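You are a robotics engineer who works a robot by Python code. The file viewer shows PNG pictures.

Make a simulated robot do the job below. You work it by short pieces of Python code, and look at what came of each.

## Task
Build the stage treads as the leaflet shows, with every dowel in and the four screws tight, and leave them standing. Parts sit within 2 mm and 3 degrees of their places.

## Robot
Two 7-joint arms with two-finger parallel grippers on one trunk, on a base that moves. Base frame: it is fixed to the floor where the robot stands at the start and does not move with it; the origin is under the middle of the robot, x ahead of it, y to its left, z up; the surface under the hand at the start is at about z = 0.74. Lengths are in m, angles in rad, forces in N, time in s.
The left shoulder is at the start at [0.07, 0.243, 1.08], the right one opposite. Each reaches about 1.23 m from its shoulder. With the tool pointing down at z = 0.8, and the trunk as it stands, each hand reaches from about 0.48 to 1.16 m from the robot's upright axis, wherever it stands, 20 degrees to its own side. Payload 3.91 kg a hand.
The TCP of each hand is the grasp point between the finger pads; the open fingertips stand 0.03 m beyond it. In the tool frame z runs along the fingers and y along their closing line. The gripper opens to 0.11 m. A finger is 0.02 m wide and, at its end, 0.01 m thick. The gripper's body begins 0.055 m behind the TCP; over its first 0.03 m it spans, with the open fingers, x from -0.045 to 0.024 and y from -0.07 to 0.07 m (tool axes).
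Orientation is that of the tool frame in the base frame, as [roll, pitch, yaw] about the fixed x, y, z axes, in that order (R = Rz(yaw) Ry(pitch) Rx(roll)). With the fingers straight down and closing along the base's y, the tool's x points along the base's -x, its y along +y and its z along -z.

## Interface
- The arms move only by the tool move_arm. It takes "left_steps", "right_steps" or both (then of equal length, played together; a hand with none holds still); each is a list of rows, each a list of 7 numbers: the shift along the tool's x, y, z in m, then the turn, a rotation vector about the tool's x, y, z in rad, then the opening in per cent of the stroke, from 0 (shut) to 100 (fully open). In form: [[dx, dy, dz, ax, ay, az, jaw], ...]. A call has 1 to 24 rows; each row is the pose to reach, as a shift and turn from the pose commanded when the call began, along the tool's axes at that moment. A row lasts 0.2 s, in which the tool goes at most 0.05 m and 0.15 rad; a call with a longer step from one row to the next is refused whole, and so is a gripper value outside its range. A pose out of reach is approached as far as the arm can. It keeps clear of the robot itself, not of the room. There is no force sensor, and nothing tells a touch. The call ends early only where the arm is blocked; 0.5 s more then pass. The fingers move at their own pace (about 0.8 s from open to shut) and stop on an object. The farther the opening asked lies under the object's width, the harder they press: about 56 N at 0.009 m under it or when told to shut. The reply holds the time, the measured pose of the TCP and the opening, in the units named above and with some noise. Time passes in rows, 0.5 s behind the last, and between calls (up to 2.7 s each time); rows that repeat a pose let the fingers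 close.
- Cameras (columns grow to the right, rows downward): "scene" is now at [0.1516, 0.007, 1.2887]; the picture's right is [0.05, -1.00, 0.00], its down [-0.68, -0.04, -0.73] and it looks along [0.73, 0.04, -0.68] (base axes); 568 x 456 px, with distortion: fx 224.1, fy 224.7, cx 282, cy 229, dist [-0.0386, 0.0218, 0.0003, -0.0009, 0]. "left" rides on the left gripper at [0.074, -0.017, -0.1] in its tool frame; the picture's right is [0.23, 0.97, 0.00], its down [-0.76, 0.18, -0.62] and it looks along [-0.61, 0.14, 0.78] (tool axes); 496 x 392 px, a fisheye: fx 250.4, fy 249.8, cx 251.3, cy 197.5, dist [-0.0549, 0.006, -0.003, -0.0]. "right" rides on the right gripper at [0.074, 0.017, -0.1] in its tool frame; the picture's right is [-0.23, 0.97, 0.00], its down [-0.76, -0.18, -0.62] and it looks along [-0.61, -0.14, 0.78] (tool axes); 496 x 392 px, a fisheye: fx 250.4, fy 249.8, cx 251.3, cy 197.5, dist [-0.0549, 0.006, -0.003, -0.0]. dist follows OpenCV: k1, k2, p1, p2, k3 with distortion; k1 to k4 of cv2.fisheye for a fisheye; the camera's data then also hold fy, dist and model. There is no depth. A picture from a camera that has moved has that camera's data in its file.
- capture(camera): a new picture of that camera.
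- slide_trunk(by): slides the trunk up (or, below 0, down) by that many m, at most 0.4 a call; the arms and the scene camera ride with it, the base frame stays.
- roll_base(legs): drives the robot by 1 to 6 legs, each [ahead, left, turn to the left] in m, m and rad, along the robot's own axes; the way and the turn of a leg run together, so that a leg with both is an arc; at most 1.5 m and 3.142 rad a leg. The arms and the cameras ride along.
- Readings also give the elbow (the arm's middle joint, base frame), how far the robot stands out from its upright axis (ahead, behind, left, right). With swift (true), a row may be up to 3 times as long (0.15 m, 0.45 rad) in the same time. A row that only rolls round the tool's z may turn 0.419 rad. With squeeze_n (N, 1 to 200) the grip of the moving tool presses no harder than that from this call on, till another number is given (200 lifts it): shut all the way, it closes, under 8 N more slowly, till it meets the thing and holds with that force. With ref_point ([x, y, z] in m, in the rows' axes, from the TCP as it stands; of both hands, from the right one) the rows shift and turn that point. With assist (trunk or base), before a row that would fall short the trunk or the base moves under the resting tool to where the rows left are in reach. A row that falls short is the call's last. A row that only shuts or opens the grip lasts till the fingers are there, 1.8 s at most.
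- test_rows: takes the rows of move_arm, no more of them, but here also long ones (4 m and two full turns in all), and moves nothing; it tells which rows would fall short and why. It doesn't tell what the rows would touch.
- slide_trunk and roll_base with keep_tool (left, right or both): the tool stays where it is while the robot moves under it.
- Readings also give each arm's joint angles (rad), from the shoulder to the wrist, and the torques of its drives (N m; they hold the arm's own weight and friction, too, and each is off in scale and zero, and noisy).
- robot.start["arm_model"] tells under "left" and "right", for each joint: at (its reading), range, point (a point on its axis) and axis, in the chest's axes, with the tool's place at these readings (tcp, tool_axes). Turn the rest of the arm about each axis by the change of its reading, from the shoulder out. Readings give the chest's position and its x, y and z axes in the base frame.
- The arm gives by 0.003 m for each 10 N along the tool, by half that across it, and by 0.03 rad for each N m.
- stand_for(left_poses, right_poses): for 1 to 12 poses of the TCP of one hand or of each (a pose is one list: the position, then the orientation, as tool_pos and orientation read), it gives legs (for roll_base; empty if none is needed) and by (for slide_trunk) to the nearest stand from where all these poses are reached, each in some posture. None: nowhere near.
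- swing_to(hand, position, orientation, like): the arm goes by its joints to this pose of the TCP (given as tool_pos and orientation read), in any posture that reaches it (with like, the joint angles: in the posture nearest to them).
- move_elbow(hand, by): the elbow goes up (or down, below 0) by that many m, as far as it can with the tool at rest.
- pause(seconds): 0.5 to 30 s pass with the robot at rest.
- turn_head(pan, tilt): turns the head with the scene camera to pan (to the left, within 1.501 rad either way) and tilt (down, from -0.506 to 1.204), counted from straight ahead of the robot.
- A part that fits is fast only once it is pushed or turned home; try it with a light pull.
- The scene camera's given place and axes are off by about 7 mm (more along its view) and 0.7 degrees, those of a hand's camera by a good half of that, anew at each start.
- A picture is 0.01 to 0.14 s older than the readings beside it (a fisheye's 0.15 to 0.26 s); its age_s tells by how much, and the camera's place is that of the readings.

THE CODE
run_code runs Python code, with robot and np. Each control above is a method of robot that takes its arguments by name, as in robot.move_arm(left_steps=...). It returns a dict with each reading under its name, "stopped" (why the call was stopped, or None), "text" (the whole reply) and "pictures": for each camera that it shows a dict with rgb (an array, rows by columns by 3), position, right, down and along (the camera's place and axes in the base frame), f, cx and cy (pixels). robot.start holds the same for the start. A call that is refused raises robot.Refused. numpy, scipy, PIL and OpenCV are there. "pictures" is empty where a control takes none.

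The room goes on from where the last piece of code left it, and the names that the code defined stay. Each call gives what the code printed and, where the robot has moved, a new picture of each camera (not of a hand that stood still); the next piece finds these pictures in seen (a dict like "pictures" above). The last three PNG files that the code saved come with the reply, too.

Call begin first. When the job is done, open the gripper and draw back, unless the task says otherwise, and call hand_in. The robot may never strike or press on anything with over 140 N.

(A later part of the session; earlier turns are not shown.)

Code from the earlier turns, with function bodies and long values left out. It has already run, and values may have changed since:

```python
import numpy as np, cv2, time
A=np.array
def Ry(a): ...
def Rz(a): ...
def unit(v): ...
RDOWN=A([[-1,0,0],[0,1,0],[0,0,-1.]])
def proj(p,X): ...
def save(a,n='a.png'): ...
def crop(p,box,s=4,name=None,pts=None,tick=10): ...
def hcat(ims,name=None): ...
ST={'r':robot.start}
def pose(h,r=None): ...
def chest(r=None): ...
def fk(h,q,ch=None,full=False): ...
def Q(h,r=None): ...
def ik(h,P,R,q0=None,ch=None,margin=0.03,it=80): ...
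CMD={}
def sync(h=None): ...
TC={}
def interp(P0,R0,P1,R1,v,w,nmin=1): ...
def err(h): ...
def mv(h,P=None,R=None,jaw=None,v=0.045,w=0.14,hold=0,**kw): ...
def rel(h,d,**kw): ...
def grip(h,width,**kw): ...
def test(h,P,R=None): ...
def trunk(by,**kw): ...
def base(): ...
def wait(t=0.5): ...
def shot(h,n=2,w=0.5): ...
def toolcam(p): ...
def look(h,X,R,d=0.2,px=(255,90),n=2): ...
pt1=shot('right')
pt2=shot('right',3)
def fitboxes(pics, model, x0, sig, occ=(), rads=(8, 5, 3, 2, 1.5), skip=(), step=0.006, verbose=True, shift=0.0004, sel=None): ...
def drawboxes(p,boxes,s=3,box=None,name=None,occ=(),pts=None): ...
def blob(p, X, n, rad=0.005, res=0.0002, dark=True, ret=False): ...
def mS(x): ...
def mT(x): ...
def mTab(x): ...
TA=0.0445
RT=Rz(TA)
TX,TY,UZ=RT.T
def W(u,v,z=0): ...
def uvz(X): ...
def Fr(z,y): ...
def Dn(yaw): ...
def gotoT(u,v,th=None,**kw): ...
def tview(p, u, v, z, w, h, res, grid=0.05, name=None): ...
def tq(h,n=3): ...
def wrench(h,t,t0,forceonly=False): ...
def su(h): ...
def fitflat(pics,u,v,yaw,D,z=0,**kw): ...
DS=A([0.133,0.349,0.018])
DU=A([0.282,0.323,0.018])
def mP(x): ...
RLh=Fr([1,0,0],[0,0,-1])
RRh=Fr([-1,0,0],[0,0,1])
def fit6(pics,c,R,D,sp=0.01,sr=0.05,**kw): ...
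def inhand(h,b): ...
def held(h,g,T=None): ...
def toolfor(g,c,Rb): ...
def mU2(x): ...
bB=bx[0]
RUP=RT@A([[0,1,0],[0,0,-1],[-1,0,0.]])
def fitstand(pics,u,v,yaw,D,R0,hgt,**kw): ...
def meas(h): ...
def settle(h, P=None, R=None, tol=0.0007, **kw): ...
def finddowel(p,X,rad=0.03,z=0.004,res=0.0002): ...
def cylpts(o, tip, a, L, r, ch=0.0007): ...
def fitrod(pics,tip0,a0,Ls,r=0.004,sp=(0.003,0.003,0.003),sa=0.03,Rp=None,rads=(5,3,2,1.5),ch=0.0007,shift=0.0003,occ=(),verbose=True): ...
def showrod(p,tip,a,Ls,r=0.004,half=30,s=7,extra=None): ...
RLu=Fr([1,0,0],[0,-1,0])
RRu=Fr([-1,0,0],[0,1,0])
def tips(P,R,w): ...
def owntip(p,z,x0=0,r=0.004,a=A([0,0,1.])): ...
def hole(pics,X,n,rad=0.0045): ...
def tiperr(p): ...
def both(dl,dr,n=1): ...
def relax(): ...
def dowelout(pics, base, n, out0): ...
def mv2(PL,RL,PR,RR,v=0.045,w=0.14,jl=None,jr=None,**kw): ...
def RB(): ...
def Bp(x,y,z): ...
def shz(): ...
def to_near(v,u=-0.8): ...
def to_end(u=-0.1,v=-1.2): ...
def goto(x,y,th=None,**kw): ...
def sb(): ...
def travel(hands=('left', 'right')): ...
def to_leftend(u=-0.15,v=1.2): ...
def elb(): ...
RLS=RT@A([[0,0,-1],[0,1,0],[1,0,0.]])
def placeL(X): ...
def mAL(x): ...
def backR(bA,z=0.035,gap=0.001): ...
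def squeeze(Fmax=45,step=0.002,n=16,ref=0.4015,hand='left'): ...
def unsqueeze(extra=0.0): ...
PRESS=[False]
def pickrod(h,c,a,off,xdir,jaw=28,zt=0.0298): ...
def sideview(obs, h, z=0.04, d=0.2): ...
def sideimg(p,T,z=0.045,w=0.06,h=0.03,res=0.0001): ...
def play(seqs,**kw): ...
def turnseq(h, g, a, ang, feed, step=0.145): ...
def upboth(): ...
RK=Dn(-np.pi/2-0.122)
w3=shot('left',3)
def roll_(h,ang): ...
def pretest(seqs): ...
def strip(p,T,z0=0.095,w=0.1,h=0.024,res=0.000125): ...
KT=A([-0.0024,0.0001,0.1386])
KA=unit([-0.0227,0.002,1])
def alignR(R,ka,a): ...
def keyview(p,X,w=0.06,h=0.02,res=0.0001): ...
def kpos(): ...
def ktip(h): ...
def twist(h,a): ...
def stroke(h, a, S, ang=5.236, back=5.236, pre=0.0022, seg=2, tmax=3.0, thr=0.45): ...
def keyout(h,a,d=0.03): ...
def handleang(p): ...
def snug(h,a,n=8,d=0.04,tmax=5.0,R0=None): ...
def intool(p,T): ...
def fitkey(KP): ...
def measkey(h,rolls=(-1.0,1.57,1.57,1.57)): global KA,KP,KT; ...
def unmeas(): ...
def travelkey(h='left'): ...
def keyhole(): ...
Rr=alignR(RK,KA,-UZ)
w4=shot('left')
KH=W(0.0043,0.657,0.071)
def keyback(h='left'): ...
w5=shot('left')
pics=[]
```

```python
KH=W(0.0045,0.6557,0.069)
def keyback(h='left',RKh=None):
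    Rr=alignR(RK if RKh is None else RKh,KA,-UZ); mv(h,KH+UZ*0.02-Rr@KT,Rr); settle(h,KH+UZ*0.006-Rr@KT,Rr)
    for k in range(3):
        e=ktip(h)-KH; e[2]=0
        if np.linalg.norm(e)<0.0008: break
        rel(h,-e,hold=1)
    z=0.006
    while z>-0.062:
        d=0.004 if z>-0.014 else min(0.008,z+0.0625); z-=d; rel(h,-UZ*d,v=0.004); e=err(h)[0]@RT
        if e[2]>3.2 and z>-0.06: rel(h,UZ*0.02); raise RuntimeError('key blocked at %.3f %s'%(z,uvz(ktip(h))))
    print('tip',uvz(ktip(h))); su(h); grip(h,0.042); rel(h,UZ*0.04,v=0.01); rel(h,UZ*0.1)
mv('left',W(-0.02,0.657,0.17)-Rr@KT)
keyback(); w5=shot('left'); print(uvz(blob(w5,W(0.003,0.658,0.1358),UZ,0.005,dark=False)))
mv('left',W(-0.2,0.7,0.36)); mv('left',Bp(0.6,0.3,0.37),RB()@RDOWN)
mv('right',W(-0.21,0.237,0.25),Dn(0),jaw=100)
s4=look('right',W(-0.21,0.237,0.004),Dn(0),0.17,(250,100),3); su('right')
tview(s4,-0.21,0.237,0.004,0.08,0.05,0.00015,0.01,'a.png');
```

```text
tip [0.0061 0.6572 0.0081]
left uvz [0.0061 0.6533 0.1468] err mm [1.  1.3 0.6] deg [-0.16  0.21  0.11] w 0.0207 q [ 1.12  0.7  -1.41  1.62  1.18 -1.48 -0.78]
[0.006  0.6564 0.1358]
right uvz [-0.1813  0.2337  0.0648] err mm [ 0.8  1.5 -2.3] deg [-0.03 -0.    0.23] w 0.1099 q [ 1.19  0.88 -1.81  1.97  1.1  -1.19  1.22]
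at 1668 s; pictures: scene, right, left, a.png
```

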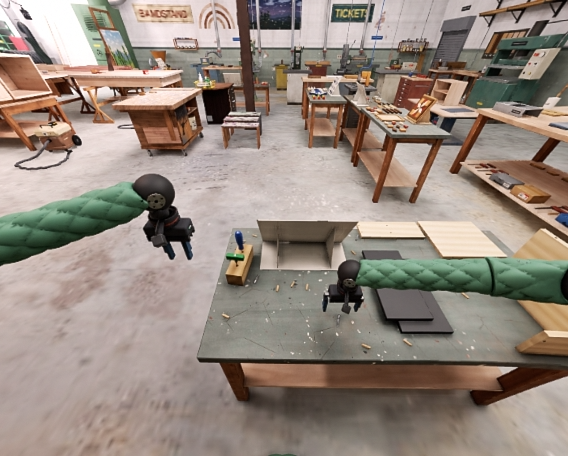

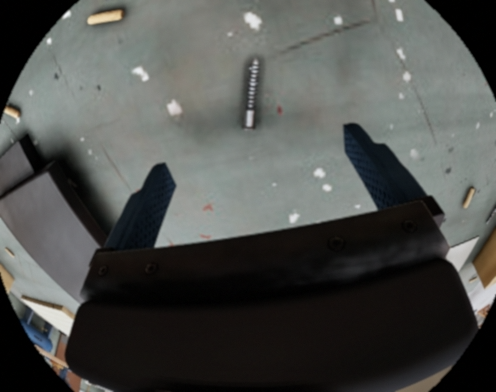

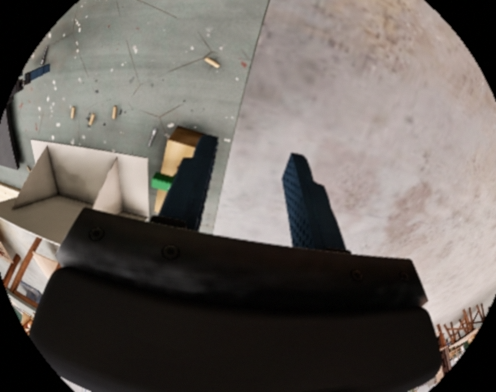

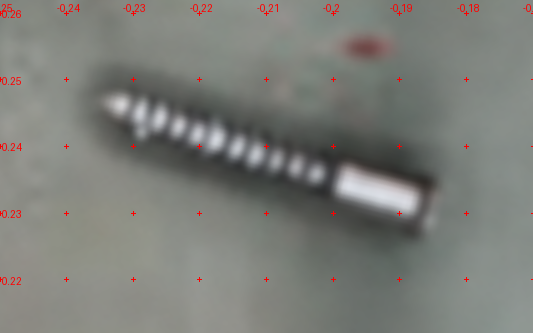

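```python
hd,tp=W(-0.1853,0.2308,0.005),W(-0.2345,0.2468,0.003)
gH=pickrod('right',hd,tp-hd,0.027,-TX); rel('right',UZ*0.25)
def getdowel(h,X,Rv,off,xdir=None,dist=0.19):
    p=look(h,W(*uvz(X)[:2],0.004),Rv,dist,(250,90)); f=finddowel(p,X)
    if f is None: save(p['rgb']); raise RuntimeError('no dowel')
    c,a,d=f; print('dowel',uvz(c),(a@RT).round(2),d); return pickrod(h,c,a,off,Rv[:,0] if xdir is None else xdir)
mv('left',W(-0.2,0.68,0.25),Dn(-np.pi/2+0.3),jaw=40)
g_=getdowel('left',W(-0.195,0.677),Dn(-np.pi/2-0.3),0.0); rel('left',UZ*0.25)
travel(); elb(); to_end(-0.1,-1.2); sb()
```

```text
right uvz [-0.2097  0.2387  0.0312] err mm [ 1.3 -0.5  1.4] deg [-0.38 -0.12 -0.44] w 0.0055 q [ 1.1   0.87 -1.79  1.98  1.02 -1.19  1.58]
held [-0.0253  0.      0.0258] w 0.0055
dowel [-0.1954  0.676   0.004 ] [0.38 0.92 0.  ] [0.0304 0.0082]
left uvz [-0.1953  0.6772  0.0315] err mm [0.2 1.1 1.7] deg [-0.12  0.15  0.19] w 0.0060 q [ 0.96  0.89 -1.59  1.94  1.01 -1.26 -0.83]
held [ 0.     -0.0008  0.0268] w 0.006
elbows [-0.48  1.17  0.61] [-0.47 -0.27  0.66] [0.661, 0.27, 0.804, 0.803]
base uv [-0.097 -1.196] th 1.570 shz 1.421
at 1720 s; pictures: scene, right, left
```

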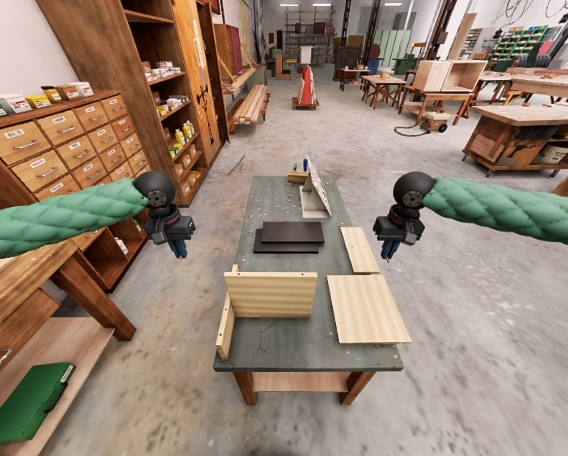

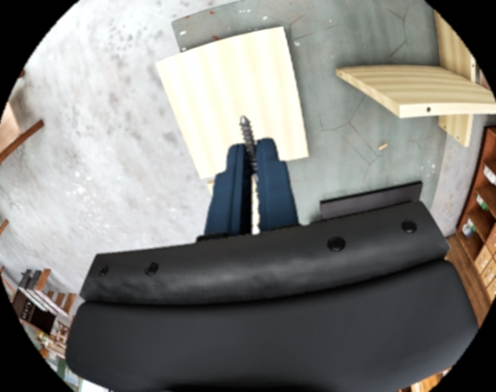

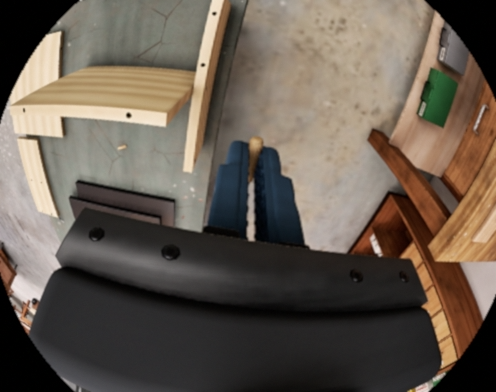

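```python
def laydown(h,u,v,R,zt=0.0312):
    mv(h,W(u,v,0.1),R); settle(h,W(u,v,0.042)); mv(h,W(u,v,zt),v=0.004); grip(h,0.022); rel(h,UZ*0.02,v=0.008); rel(h,UZ*0.05)
def sdbox(X,b):
    q=np.abs((X-b[0])@b[1])-A(b[2])/2; return np.linalg.norm(np.maximum(q,0),axis=1)+np.minimum(q.max(1),0)
def armpts(h,q=None,T=None,ch=None):
    P,R,pts,axs=fk(h,Q(h) if q is None else q,ch,True); T=T or (pose(h) if q is None else (P,R)); d=T[0]-P; out={}
    t=np.linspace(0,1,14)[:,None]; sh,el,wr=pts[1],pts[3]+d*0.5,pts[5]+d
    out['upper']=(sh+(el-sh)*t,0.07); out['fore']=(el+(wr-el)*t,np.linspace(0.06,0.042,14)); P,R=T
    out['wrist']=(A([P-R[:,2]*z for z in (0.13,0.16,0.19)]),0.048)
    out['body']=(A([P+R@[x,y,z] for x in (-0.045,-0.01,0.024) for y in (-0.072,-0.036,0,0.036,0.072) for z in (-0.055,-0.085,-0.105)]),0.0)
    out['cam']=(A([P+R@(TC[h][0]+[0.003,0,-0.008])]),0.024)
    return out
def clear(h,boxes,q=None,T=None,ch=None):
    o={}
    for k,(X,r) in armpts(h,q,T,ch).items():
        d=[(sdbox(X,b)-r).min() for b in boxes.values()]; i=int(np.argmin(d)); o[k]=(list(boxes)[i],round(float(d[i]),3))
    return o
OB={'table':(W(0,0,-0.015),RT,A([0.7,1.5,0.03])),'A':(W(-0.143,-0.546,0.141),RUP,DU),'L':(W(-0.3135,-0.5505,0.0665),RLS,DS),'Bflat':bB,'P1':(W(0.3254,-0.1487,0.009),RT,DS),'T':(W(-0.06,-0.06,0.018),RT,A([0.4,0.24,0.036]))}
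mv2(W(-0.4,-0.68,0.38),Dn(np.pi/2),W(0.15,-0.68,0.38),Dn(np.pi/2)); trunk(1.27-shz(),keep_tool='both'); gotoT(-0.05,-1.26,keep_tool='both')
mv('right',W(0.0,-0.68,0.2),Dn(np.pi)); laydown('right',0.0,-0.68,Dn(np.pi)); print(clear('right',OB)); mv('right',W(0.18,-0.66,0.22))
mv('left',W(-0.17,-0.68,0.3),Dn(0)); laydown('left',-0.17,-0.68,Dn(0)); print(clear('left',OB))
aa=shot('left'); f=finddowel(aa,W(-0.17,-0.68)); print(f and (uvz(f[0]),f[1]@RT))
```

```text
{'upper': ('Bflat', 0.333), 'fore': ('A', 0.087), 'wrist': ('A', 0.078), 'body': ('A', 0.054), 'cam': ('A', 0.13)}
{'upper': ('L', 0.322), 'fore': ('A', 0.087), 'wrist': ('A', 0.079), 'body': ('A', 0.055), 'cam': ('L', 0.073)}
(array([-0.1699, -0.6802,  0.004 ]), array([-1.    , -0.0059,  0.    ]))
at 1753 s; pictures: scene, right, left
```

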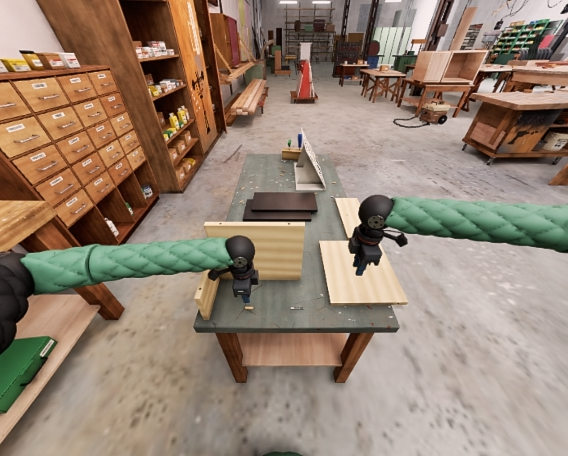

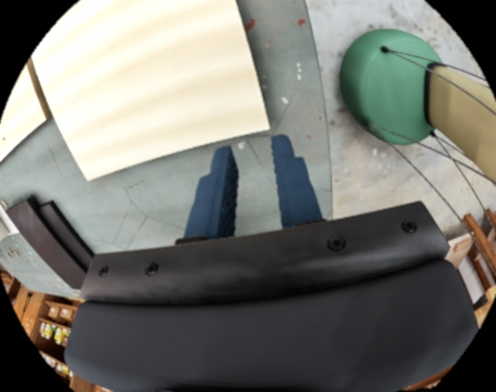

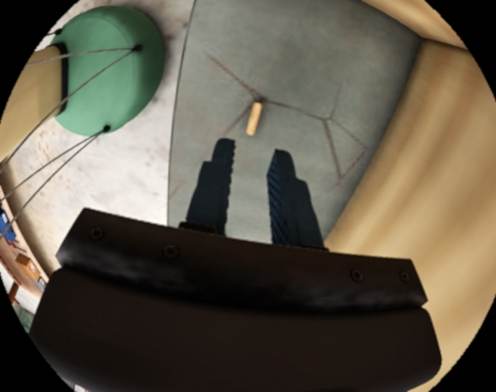

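```python
gD=pickrod('left',f[0],f[1],0.012,-TX); mv('left',W(-0.2,-0.68,0.24))
mv('right',W(0.22,-0.5,0.25))
gotoT(0.15,-1.2,keep_tool='both'); sb(); su('left'); su('right')
def plan(h,P,R):
    q,e=ik(h,A(P),R); print('q',q.round(2),'e %.4f'%e,clear(h,OB,q)); return q
plan('right',W(-0.1,-0.33,0.03),Dn(np.pi))
R5=RT@Ry(-0.49)@RT.T@RRu; plan('right',W(-0.27,-0.385,0.05),R5)
plan('left',W(-0.355,-0.385,0.04),RLu);
```

```text
left uvz [-0.1821 -0.6809  0.0302] err mm [-0.1 -0.6  0.4] deg [ 0.09 -0.17 -0.16] w 0.0061 q [ 1.09  0.8  -1.6   2.09  1.08 -1.41 -0.23]
held [-0.0122  0.0003  0.0257] w 0.0061
base uv [ 0.149 -1.205] th 1.570 shz 1.244
left uvz [-0.2007 -0.6791  0.2403] err mm [0. 0. 0.] deg [0. 0. 0.] w 0.0061 q [ 1.29  1.34 -1.43  2.37  1.42 -1.52 -0.53]
right uvz [ 0.2193 -0.5012  0.2523] err mm [0. 0. 0.] deg [0. 0. 0.] w 0.0226 q [ 1.56  0.65 -1.67  1.95  1.52 -1.48 -0.27]
q [ 1.3  -0.14 -1.72  0.81  1.45 -1.3  -0.59] e 0.0000 {'upper': ('A', 0.211), 'fore': ('A', 0.04), 'wrist': ('table', 0.112), 'body': ('table', 0.085), 'cam': ('table', 0.114)}
q [ 1.38 -0.19 -2.15  0.89  0.18  0.43 -1.79] e 0.0000 {'upper': ('A', 0.204), 'fore': ('A', 0.014), 'wrist': ('table', 0.063), 'body': ('table', 0.036), 'cam': ('L', 0.077)}
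q [ 1.03  0.85 -1.61  0.78  0.03  1.64 -2.14] e 0.0000 {'upper': ('L', 0.171), 'fore': ('L', 0.138), 'wrist': ('table', 0.093), 'body': ('table', 0.06), 'cam': ('L', 0.118)}
at 1768 s; pictures: scene, right, left
```

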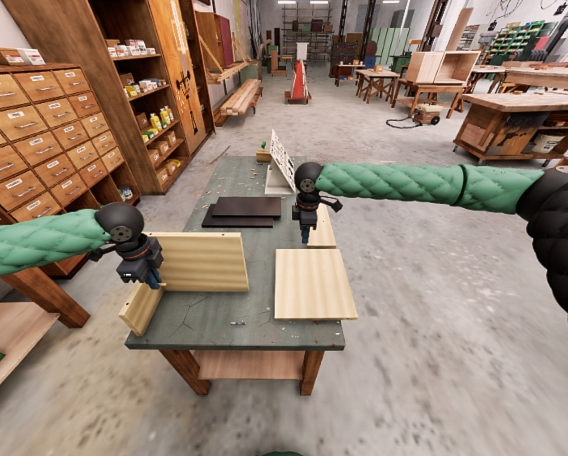

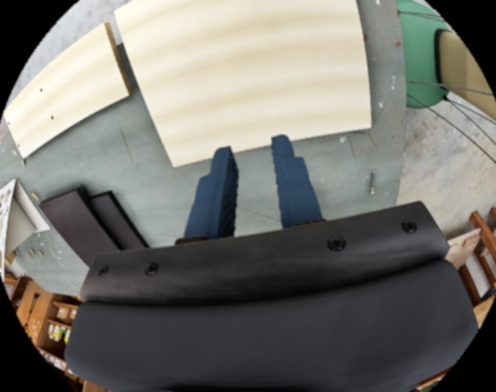

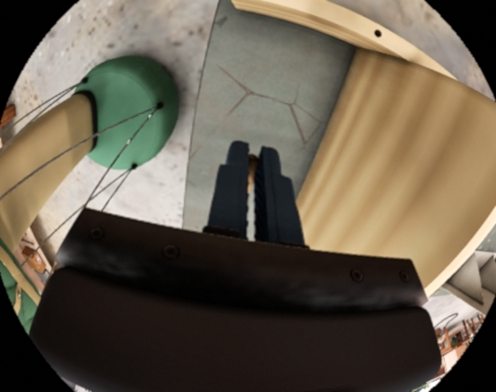

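```python
def chestat(u,v,th,z):
    c,C=chest(); b=base(); d=Rz(th+TA-b[2]); o=c-A([b[0],b[1],0]); X=W(u,v); o=d@o; o[2]=z
    return A([X[0],X[1],0])+o,d@C
qR0=A([0.9,0.5,-1.5,1.4,1.3,-0.7,0.8]); qL0=A([0.3,0.7,-0.6,1.2,2.4,-1.3,1.3])
for (u,v,th) in ((0.15,-1.08,1.57),(0.25,-1.08,1.57),(0.25,-1.08,1.9),(0.35,-1.05,2.0)):
  for z in (1.1,1.3):
    ch=chestat(u,v,th,z); R5=RT@Ry(-0.6)@RT.T@RRu
    q,e=ik('right',W(-0.27,-0.385,0.055),R5,qR0,ch); ql,el=ik('left',W(-0.355,-0.385,0.04),RLu,qL0,ch)
    print(u,v,th,z,'R',q.round(2),'%.3f'%e,clear('right',OB,q,ch=ch)['fore'],'L',ql.round(2),'%.3f'%el,clear('left',OB,ql,ch=ch)['fore'],clear('left',OB,ql,ch=ch)['upper'])
```

```text
0.15 -1.08 1.57 1.1 R [ 0.99 -0.02 -1.23  1.45  1.24 -0.86  2.77] 0.000 ('Bflat', -0.003) L [ 0.33  1.04 -0.4   1.42  2.65 -1.5   1.49] 0.000 ('table', 0.157) ('L', 0.149)
0.15 -1.08 1.57 1.3 R [ 0.82 -0.05 -1.29  1.21  1.31 -0.7   2.46] 0.000 ('A', 0.028) L [ 0.36  0.84 -0.51  1.08  2.52 -1.64  1.24] 0.000 ('L', 0.125) ('L', 0.149)
0.25 -1.08 1.57 1.1 R [ 1.   -0.21 -1.22  1.22  1.22 -0.84  2.73] 0.000 ('Bflat', 0.013) L [ 0.39  1.06 -0.4   1.22  2.67 -1.69  1.45] 0.000 ('L', 0.101) ('L', 0.109)
0.25 -1.08 1.57 1.3 R [ 0.83 -0.26 -1.27  0.95  1.32 -0.68  2.38] 0.000 ('A', 0.022) L [ 0.46  0.85 -0.52  0.82  2.5  -1.84  1.18] 0.000 ('L', 0.06) ('L', 0.082)
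0.25 -1.08 1.9 1.1 R [ 1.    0.19 -1.16  1.48  1.12 -0.81  2.97] 0.000 ('Bflat', 0.005) L [ 0.81  0.64 -0.67  1.    2.45 -1.8   1.55] 0.000 ('table', 0.052) ('table', 0.076)
0.25 -1.08 1.9 1.3 R [ 0.86  0.14 -1.25  1.25  1.2  -0.58  2.71] 0.000 ('A', 0.062) L [ 0.88  0.44 -0.85  0.42  2.35 -1.98  1.12] 0.000 ('L', 0.036) ('L', 0.067)
0.35 -1.05 2.0 1.1 R [ 0.92  0.07 -1.    1.39  0.95 -0.89  2.97] 0.000 ('Bflat', -0.029) L [ 1.06  0.58 -1.02  0.67  2.61 -1.98  1.37] 0.000 ('L', -0.017) ('L', 0.024)
0.35 -1.05 2.0 1.3 R [ 0.87  0.07 -1.22  1.14  1.11 -0.55  2.81] 0.000 ('A', 0.071) L [ 1.04  0.43 -1.49  0.3   2.83 -1.98  0.99] 0.043 ('L', 0.031) ('L', 0.115)
at 1768 s; pictures: none, as the robot has not moved
```

```python
def cmv(h,P,R=None,n=3,lim=0.02,**kw):
    # move in n parts, checking the clearance of the real posture, and of the next part ahead
    R=CMD[h][1] if R is None else R; P0,R0=CMD[h]; ws=interp(P0,R0,A(P,float),R,9,9,n)
    for p,r in ws:
        q,e=ik(h,p,r); c=clear(h,OB,q); m=min(c.items(),key=lambda x:x[1][1])
        if m[1][1]<lim*0.5: raise RuntimeError('predicted %s'%(m,))
        mv(h,p,r,**kw); c=clear(h,OB); m=min(c.items(),key=lambda x:x[1][1])
        if m[1][1]<lim: raise RuntimeError('close %s'%(m,))
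    print(h,'clear',{k:v for k,v in c.items() if v[1]<0.08},'q',Q(h).round(2))
mv('left',W(-0.42,-0.66,0.3),Dn(0)); mv('right',W(0.2,-0.36,0.3))
trunk(1.3-shz(),keep_tool='both'); gotoT(0.2,-1.1,1.8,keep_tool='both'); sb(); su('left'); su('right')
cmv('right',W(-0.1,-0.33,0.2),Dn(np.pi),jaw=40); cmv('right',W(-0.12,-0.33,0.09))
ab=shot('right'); f=finddowel(ab,W(-0.1,-0.33),0.04); print(f and (uvz(f[0]),f[1]@RT))
```

```text
base uv [ 0.204 -1.096] th 1.804 shz 1.301
left uvz [-0.4181 -0.6601  0.2987] err mm [0. 0. 0.] deg [0. 0. 0.] w 0.0061 q [ 1.2   1.5  -1.33  2.16  1.48 -1.47 -1.13]
right uvz [ 0.1994 -0.3609  0.3024] err mm [0. 0. 0.] deg [0. 0. 0.] w 0.0226 q [ 1.54  0.8  -1.65  1.95  1.5  -1.48 -0.19]
right clear {} q [ 1.43  0.24 -1.67  1.43  1.44 -1.41 -0.13]
right clear {} q [ 1.32  0.16 -1.73  1.29  1.38 -1.31 -0.17]
(array([-0.0969, -0.3299,  0.004 ]), array([-0.9123, -0.4096,  0.    ]))
at 1784 s; pictures: scene, right, left
```

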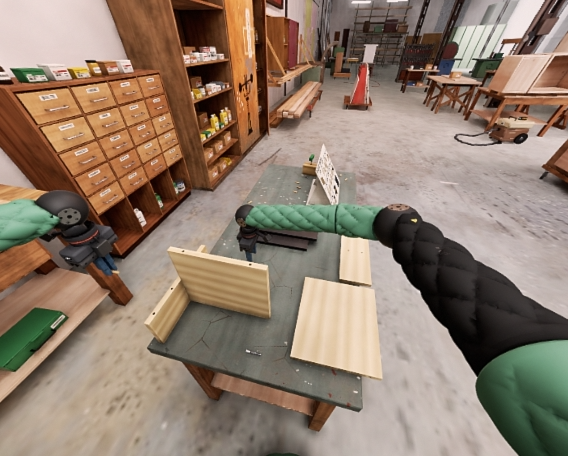

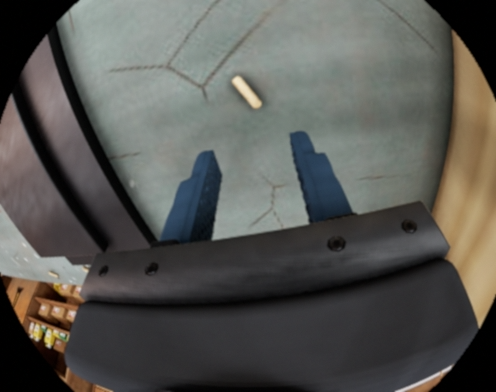

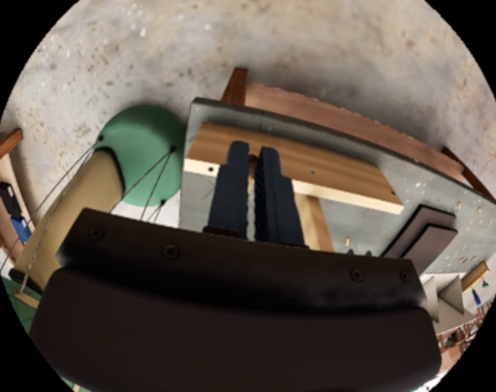

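```python
pickrod('right',f[0],f[1],0.0,TX); mv('right',W(0.17,-0.26,0.15),Dn(np.pi)); laydown('right',0.17,-0.26,Dn(np.pi))
a5=0.66; R5=RT@Ry(-a5)@RT.T@RRu
mv('right',W(0.17,-0.38,0.22),Dn(np.pi/2),jaw=100); mv('right',W(0.12,-0.38,0.2),RRh); mv('right',W(0.1,-0.385,0.2),R5); su('right')
cmv('right',W(-0.08,-0.385,0.14),n=4); cmv('right',W(-0.2,-0.385,0.08),n=4); ac=shot('right')
def mAsm(x,B=False,Rr=False):
    R=Rz(x[2]); o=W(x[0],x[1],0); f=lambda u,v,z: o+R@RT@A([u,v,z])
    out=[(f(0,0,0.141),R@RUP,DU),(f(-0.1705,-0.0045,0.0665),R@RLS,DS2)]
    if B: out.append((f(0,0.162,0.141),R@RUP,DU))
    if Rr: out.append((f(0.1705,-0.0045,0.0665),R@RLS,DS2))
    return out
DS2=A([0.133,0.351,0.018])
def AF(x,u,v,z): return W(x[0],x[1],0)+Rz(x[2])@RT@A([u,v,z])
xA=fitboxes([ac,ab,shot('left')],mAsm,[-0.143,-0.546,0],[.005,.005,.03]); print(xA)
print([uvz(blob(ac,AF(xA,-0.1615,0.162,z),TX,0.0045))-uvz(AF(xA,-0.1615,0.162,z)) for z in (0.035,0.098)])
drawboxes(ac,mAsm(xA),2,name='a.png');
```

```text
right uvz [-0.0961 -0.3288  0.0306] err mm [0.8 1.  0.8] deg [-0.11  0.01  0.08] w 0.0061 q [ 1.28  0.18 -1.78  1.26  1.36 -1.23 -0.61]
held [-0.0004 -0.      0.0263] w 0.0061
right uvz [ 0.1005 -0.3845  0.1993] err mm [ 0.5  0.5 -0.7] deg [-0.2   0.01  0.09] w 0.1095 q [ 1.71  0.74 -2.24  1.94  2.37 -0.14  2.14]
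right clear {} q [ 1.62  0.38 -2.23  1.71  2.41 -0.01  2.24]
right clear {'body': ('table', 0.076)} q [ 1.5   0.16 -2.19  1.45  2.42 -0.03  2.26]
n 331 med|r| 0.44 inl 0.78 shifts mm [ 0.1  0.1 -0.4  0.  -0.1  0.1 -0.1  0.1 -0.2]
[-0.1428 -0.5456 -0.0022]
[array([ 0.    , -0.0003, -0.0004]), array([-0.    , -0.0005,  0.0004])]
at 1816 s; pictures: scene, right, a.png
```

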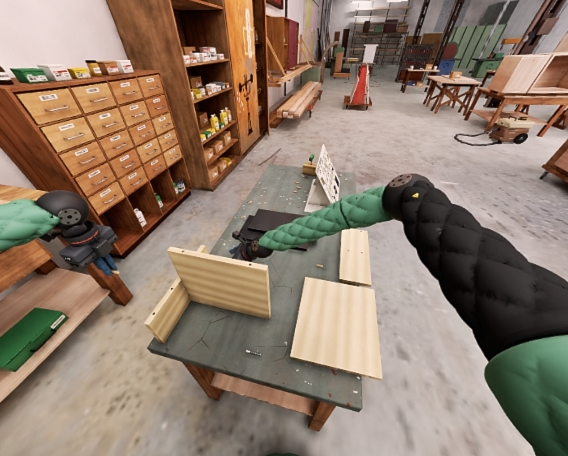

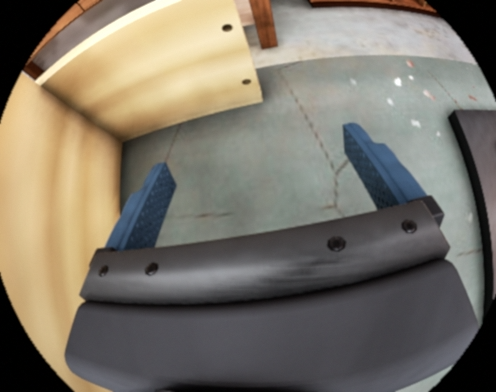

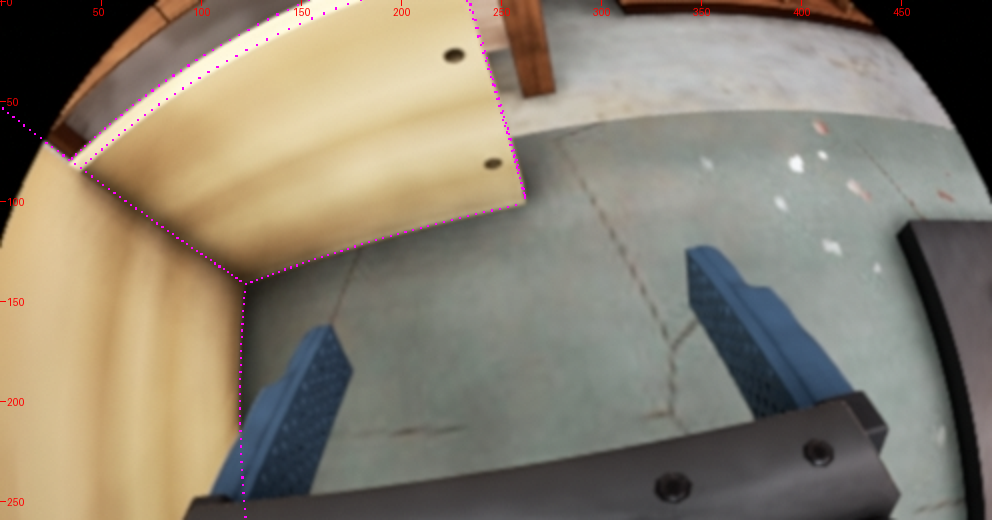

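```python
cmv('right',W(0.1,-0.385,0.22),n=4)
a5=0.45; R5=RT@Ry(-a5)@RT.T@RRu
def handover(hp,hi,gD,Ri,a,depth=0.011,xq=0.004,L=0.03,show=True):
    # hp holds the rod across its fingers (free end on its -x side); hi takes it, its tool z at angle a to the rod
    wait(); P,R=meas(hp); d=R[:,0]; end=P+R@A([gD[0]-L/2,0,gD[2]])
    Qt=A([xq,0,0.03]); Pi=end+d*depth-Ri@Qt
    settle(hi,Pi-Ri[:,2]*0.022,Ri,jaw=30); p=shot(hi,2,0); im=crop(p,(215,105,290,185),5,pts=proj(p,[end,end+d*0.017]))
    mv(hi,Pi,v=0.005,hold=1); T=meas(hi); e=T[0]-Pi
    if np.linalg.norm(e)>0.0012: rel(hi,-e,hold=1)
    grip(hi,0); w=ST['r'][hi+'_gripper_width']; assert 0.004<w<0.0095,w
    T=meas(hi); P,R=meas(hp); end=P+R@A([gD[0]-L/2,0,gD[2]]); tip=T[1].T@(end+d*L-T[0]); ax=T[1].T@d
    grip(hp,0.03); rel(hp,d*0.025-R[:,2]*0.025,v=0.01); print('tip',tip,'axis',ax,'w',ST['r'][hi+'_gripper_width']); return tip,ax,im
cmv('right',W(0.3,-0.52,0.22),R5)
cmv('left',W(-0.2,-0.7,0.4),Dn(0)); cmv('left',W(0.14,-0.62,0.38)); cmv('left',W(0.14,-0.58,0.2))
cmv('right',W(0.26,-0.58,0.21))
gT,gAx,im=handover('left','right',gD,R5,a5)
ad=shot('right',3); P,R=ad['T']
hcat([im,showrod(ad,P+R@gT,R@gAx,0.014)],'a.png');
```

```text
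right clear {} q [ 1.75  0.74 -2.26  1.96  2.37 -0.14  2.16]
right clear {} q [ 1.31  1.34 -1.88  2.25  2.46 -0.31  1.69]
left clear {} q [ 1.34  1.27 -1.23  2.49  1.62 -1.7  -0.59]
left clear {} q [ 1.44  0.44 -1.43  2.31  1.53 -1.72  0.06]
left clear {'fore': ('A', 0.074), 'cam': ('A', 0.043)} q [ 1.26  0.45 -1.62  2.16  1.23 -1.58 -0.08]
right clear {} q [ 1.44  1.26 -2.11  2.36  2.3  -0.11  1.83]
tip [ 0.0121 -0.0008  0.0468] axis [ 0.4381 -0.007   0.8989] w 0.0058
at 1846 s; pictures: scene, right, left, a.png
```

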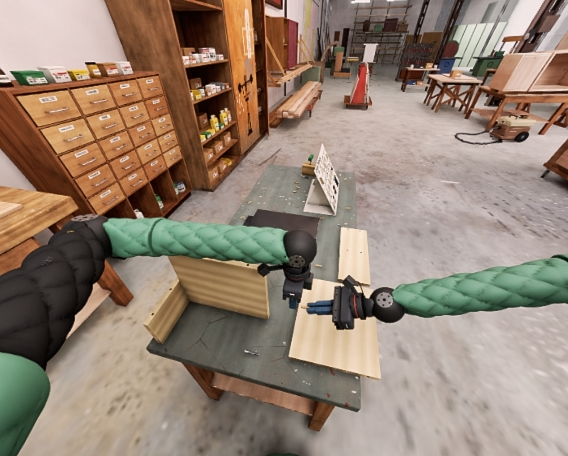

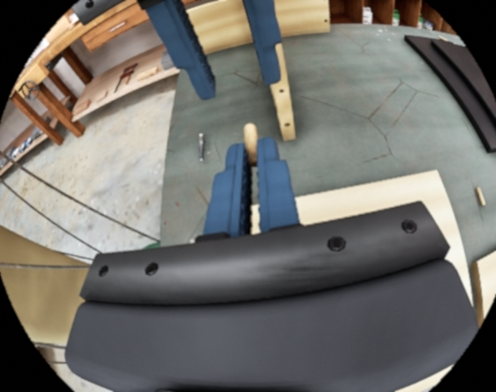

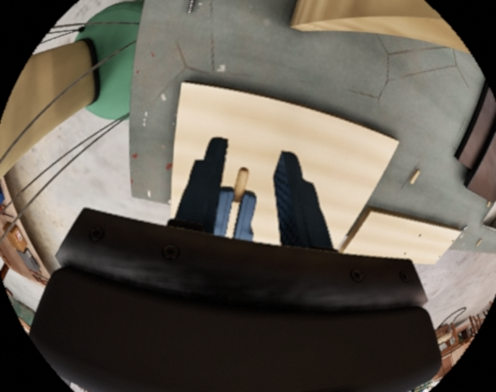

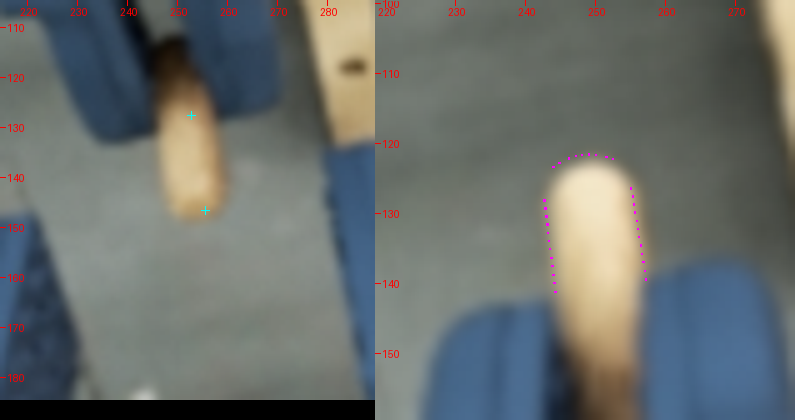

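```python
def tipfit(h,gT,gAx,n=3):
    p=shot(h,n); q=toolcam(p); ray=unit(gT-q['position']); e1=unit(np.cross([0,1,0],ray)); Rp=np.c_[e1,np.cross(ray,e1),ray]
    q['occ']=[(A([0,s*0.009,0.0]),np.eye(3),A([0.02,0.011,0.06])) for s in (-1,1)]; g=A(gT); g[1]=0; ax=A(gAx); ax[1]=0
    t,a=fitrod([q],g,unit(ax),0.015,Rp=Rp,sp=(0.002,0.001,0.0001),sa=0.01,shift=1e-5,rads=(3,2,1.5),ch=0.0013); print('tip',t,a); return t,unit(ax),showrod(q,t,a,0.015,s=5)
gT,gAx,im=tipfit('right',gT,gAx)
cmv('left',W(0.1,-0.62,0.38)); cmv('left',W(-0.2,-0.68,0.4)); cmv('left',W(-0.45,-0.62,0.36)); cmv('left',W(-0.46,-0.55,0.3),Dn(np.pi/2),jaw=0); cmv('left',W(-0.44,-0.5,0.2),RLh); cmv('left',W(-0.42,-0.43,0.1),RLu)
print(test('left',W(-0.355,-0.388,0.04))); im.save('a.png')
```

```text
rod n [29] med 0.06 d mm [-0.5  -0.65  0.  ] dr -0.18 shift [-0. -0. -0.]
tip [ 0.0117 -0.0006  0.0465] [0.4382 0.0015 0.8989]
left clear {} q [ 1.45  0.53 -1.42  2.34  1.55 -1.71  0.  ]
left clear {} q [ 1.4   1.25 -1.31  2.45  1.61 -1.68 -0.6 ]
left clear {} q [ 1.29  1.45 -1.28  2.05  1.54 -1.59 -1.2 ]
left clear {} q [ 1.2   1.31 -1.28  1.9   1.46 -1.53  0.34]
left clear {} q [ 0.76  1.05 -1.04  1.23  2.81 -1.68 -0.31]
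left clear {} q [ 0.76  0.79 -0.97  0.89  2.65 -1.79  1.2 ]
every row is in reach
at 1869 s; pictures: scene, left, a.png
```

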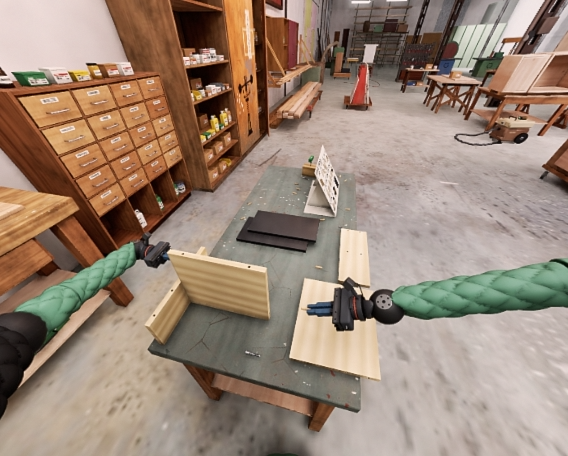

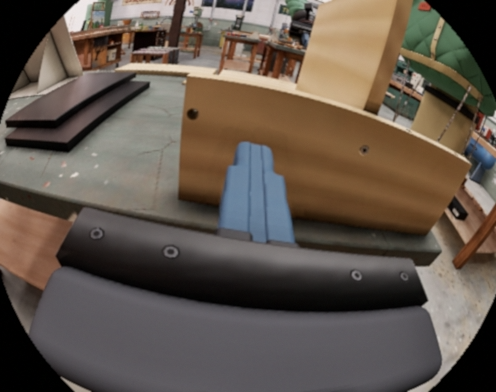

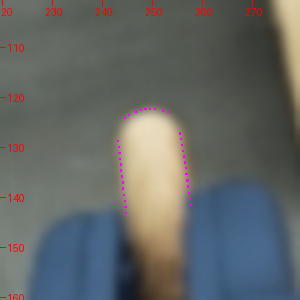

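```python
import inspect
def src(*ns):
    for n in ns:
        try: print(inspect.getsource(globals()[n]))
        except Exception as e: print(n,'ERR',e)
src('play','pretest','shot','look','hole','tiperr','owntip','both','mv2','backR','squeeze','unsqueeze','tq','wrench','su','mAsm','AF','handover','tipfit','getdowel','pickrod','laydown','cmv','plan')
```

```text
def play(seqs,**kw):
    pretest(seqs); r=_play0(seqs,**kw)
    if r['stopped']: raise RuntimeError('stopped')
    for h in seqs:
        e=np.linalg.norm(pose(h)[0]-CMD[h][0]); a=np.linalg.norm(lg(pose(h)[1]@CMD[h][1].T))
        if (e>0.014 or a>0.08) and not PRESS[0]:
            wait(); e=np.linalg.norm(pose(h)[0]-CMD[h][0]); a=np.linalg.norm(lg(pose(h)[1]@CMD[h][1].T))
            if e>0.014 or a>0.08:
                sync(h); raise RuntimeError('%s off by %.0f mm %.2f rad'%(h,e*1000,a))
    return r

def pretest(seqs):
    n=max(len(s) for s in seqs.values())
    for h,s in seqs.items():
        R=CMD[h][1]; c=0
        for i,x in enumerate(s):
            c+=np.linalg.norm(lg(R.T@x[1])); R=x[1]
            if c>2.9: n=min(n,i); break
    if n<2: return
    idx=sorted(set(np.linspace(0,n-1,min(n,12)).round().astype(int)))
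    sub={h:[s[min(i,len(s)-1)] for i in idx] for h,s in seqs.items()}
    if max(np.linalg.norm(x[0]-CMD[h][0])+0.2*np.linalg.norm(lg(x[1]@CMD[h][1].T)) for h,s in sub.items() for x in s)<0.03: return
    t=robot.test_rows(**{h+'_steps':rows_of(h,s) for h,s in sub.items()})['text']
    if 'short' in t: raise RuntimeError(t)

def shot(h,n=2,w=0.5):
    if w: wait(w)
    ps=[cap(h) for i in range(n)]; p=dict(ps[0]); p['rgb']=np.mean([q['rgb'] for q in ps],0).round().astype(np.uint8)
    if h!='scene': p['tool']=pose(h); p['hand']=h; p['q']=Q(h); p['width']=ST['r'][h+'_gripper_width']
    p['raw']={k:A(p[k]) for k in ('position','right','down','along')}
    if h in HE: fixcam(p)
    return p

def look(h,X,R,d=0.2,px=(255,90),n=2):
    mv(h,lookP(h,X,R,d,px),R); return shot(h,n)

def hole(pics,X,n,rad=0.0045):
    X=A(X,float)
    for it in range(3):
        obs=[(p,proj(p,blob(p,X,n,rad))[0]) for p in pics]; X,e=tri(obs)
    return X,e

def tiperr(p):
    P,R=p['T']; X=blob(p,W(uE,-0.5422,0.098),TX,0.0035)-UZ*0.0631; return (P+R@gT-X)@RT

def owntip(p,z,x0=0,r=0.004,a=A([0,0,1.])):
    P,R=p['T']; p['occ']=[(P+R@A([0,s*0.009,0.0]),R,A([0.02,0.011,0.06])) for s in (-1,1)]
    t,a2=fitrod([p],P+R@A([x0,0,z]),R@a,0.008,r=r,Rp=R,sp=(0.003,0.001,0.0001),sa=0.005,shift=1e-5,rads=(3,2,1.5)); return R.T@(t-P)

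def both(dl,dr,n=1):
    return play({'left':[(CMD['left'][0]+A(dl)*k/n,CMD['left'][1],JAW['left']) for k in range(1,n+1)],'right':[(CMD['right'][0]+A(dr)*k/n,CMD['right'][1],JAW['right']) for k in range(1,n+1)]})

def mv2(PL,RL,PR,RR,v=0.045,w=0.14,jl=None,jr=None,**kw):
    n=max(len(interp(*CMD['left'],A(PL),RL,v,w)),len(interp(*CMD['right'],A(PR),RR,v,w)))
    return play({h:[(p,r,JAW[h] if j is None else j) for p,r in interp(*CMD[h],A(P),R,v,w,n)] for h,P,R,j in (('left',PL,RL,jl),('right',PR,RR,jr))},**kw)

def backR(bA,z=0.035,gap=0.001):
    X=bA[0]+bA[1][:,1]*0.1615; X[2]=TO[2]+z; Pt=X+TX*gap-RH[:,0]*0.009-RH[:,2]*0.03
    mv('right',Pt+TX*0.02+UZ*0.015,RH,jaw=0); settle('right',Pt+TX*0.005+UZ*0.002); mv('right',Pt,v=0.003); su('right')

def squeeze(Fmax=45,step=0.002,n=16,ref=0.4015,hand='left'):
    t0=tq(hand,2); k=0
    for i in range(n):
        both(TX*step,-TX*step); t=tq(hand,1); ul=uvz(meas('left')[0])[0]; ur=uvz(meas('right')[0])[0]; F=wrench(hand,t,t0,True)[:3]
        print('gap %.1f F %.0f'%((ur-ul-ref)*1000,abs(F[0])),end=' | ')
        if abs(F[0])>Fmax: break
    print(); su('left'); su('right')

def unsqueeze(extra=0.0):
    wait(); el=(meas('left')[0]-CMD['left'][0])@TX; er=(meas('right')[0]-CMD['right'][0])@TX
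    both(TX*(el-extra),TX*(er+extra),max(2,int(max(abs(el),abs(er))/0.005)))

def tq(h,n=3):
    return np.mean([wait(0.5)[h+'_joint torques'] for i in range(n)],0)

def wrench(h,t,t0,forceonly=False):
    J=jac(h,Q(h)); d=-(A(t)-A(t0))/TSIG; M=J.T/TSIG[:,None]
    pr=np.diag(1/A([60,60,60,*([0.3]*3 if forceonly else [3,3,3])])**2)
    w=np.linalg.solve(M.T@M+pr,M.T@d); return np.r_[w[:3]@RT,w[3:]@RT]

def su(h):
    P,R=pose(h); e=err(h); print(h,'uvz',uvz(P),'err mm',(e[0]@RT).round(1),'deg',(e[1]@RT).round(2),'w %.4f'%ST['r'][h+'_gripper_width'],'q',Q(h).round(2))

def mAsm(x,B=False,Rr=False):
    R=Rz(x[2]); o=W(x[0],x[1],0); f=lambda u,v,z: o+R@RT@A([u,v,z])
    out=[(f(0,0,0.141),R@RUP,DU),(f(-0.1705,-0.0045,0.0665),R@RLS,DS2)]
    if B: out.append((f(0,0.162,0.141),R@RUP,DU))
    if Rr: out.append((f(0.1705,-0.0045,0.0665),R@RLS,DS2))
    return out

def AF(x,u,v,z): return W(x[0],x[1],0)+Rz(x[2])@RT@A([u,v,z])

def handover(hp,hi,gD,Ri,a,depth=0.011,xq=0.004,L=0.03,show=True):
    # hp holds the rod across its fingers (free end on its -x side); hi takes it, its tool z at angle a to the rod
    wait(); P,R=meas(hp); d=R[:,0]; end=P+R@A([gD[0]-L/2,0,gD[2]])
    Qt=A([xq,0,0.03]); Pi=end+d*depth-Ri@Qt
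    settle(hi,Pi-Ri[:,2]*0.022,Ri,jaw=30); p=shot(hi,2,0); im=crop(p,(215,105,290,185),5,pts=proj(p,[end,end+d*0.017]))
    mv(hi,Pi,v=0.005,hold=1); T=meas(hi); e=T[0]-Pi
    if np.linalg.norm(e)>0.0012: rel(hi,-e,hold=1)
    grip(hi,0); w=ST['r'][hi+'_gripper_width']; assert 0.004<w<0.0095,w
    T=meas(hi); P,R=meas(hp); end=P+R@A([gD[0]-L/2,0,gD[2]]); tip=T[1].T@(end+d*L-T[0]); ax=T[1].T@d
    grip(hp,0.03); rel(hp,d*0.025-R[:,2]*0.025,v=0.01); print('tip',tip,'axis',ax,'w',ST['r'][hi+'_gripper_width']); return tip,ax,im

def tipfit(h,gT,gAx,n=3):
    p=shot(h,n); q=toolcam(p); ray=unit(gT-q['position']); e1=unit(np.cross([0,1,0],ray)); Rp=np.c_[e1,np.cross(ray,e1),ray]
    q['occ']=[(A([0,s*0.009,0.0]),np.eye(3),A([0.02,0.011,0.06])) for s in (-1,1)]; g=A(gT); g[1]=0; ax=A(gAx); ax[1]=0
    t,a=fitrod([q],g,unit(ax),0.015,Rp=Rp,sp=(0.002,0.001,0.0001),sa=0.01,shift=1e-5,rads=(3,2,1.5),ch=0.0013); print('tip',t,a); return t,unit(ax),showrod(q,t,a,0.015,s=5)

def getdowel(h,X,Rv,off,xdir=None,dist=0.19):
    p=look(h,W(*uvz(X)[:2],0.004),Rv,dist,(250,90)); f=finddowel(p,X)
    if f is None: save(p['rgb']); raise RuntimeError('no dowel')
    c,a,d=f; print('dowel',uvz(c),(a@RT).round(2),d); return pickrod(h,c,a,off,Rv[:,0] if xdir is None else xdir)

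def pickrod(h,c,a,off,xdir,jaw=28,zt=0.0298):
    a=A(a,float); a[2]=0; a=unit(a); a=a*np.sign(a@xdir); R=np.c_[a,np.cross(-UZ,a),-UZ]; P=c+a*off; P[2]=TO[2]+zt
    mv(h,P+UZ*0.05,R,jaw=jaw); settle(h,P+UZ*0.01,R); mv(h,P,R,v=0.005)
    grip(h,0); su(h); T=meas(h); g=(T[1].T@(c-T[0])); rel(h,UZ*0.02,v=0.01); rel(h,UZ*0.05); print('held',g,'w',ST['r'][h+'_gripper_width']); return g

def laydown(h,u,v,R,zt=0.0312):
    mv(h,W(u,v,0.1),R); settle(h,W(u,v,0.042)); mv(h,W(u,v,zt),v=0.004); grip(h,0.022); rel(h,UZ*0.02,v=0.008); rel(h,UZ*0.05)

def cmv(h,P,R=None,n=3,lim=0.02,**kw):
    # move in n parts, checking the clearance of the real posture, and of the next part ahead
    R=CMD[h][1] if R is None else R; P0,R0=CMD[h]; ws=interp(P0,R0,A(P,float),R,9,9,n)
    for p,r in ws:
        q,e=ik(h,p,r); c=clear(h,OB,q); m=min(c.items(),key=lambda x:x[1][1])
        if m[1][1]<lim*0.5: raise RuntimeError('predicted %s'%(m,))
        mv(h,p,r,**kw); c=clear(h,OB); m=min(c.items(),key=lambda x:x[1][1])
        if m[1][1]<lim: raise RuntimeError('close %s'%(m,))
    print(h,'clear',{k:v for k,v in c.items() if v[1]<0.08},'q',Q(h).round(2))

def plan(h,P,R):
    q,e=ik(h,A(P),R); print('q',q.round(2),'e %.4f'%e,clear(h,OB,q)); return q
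at 1869 s; pictures: none, as the robot has not moved
```

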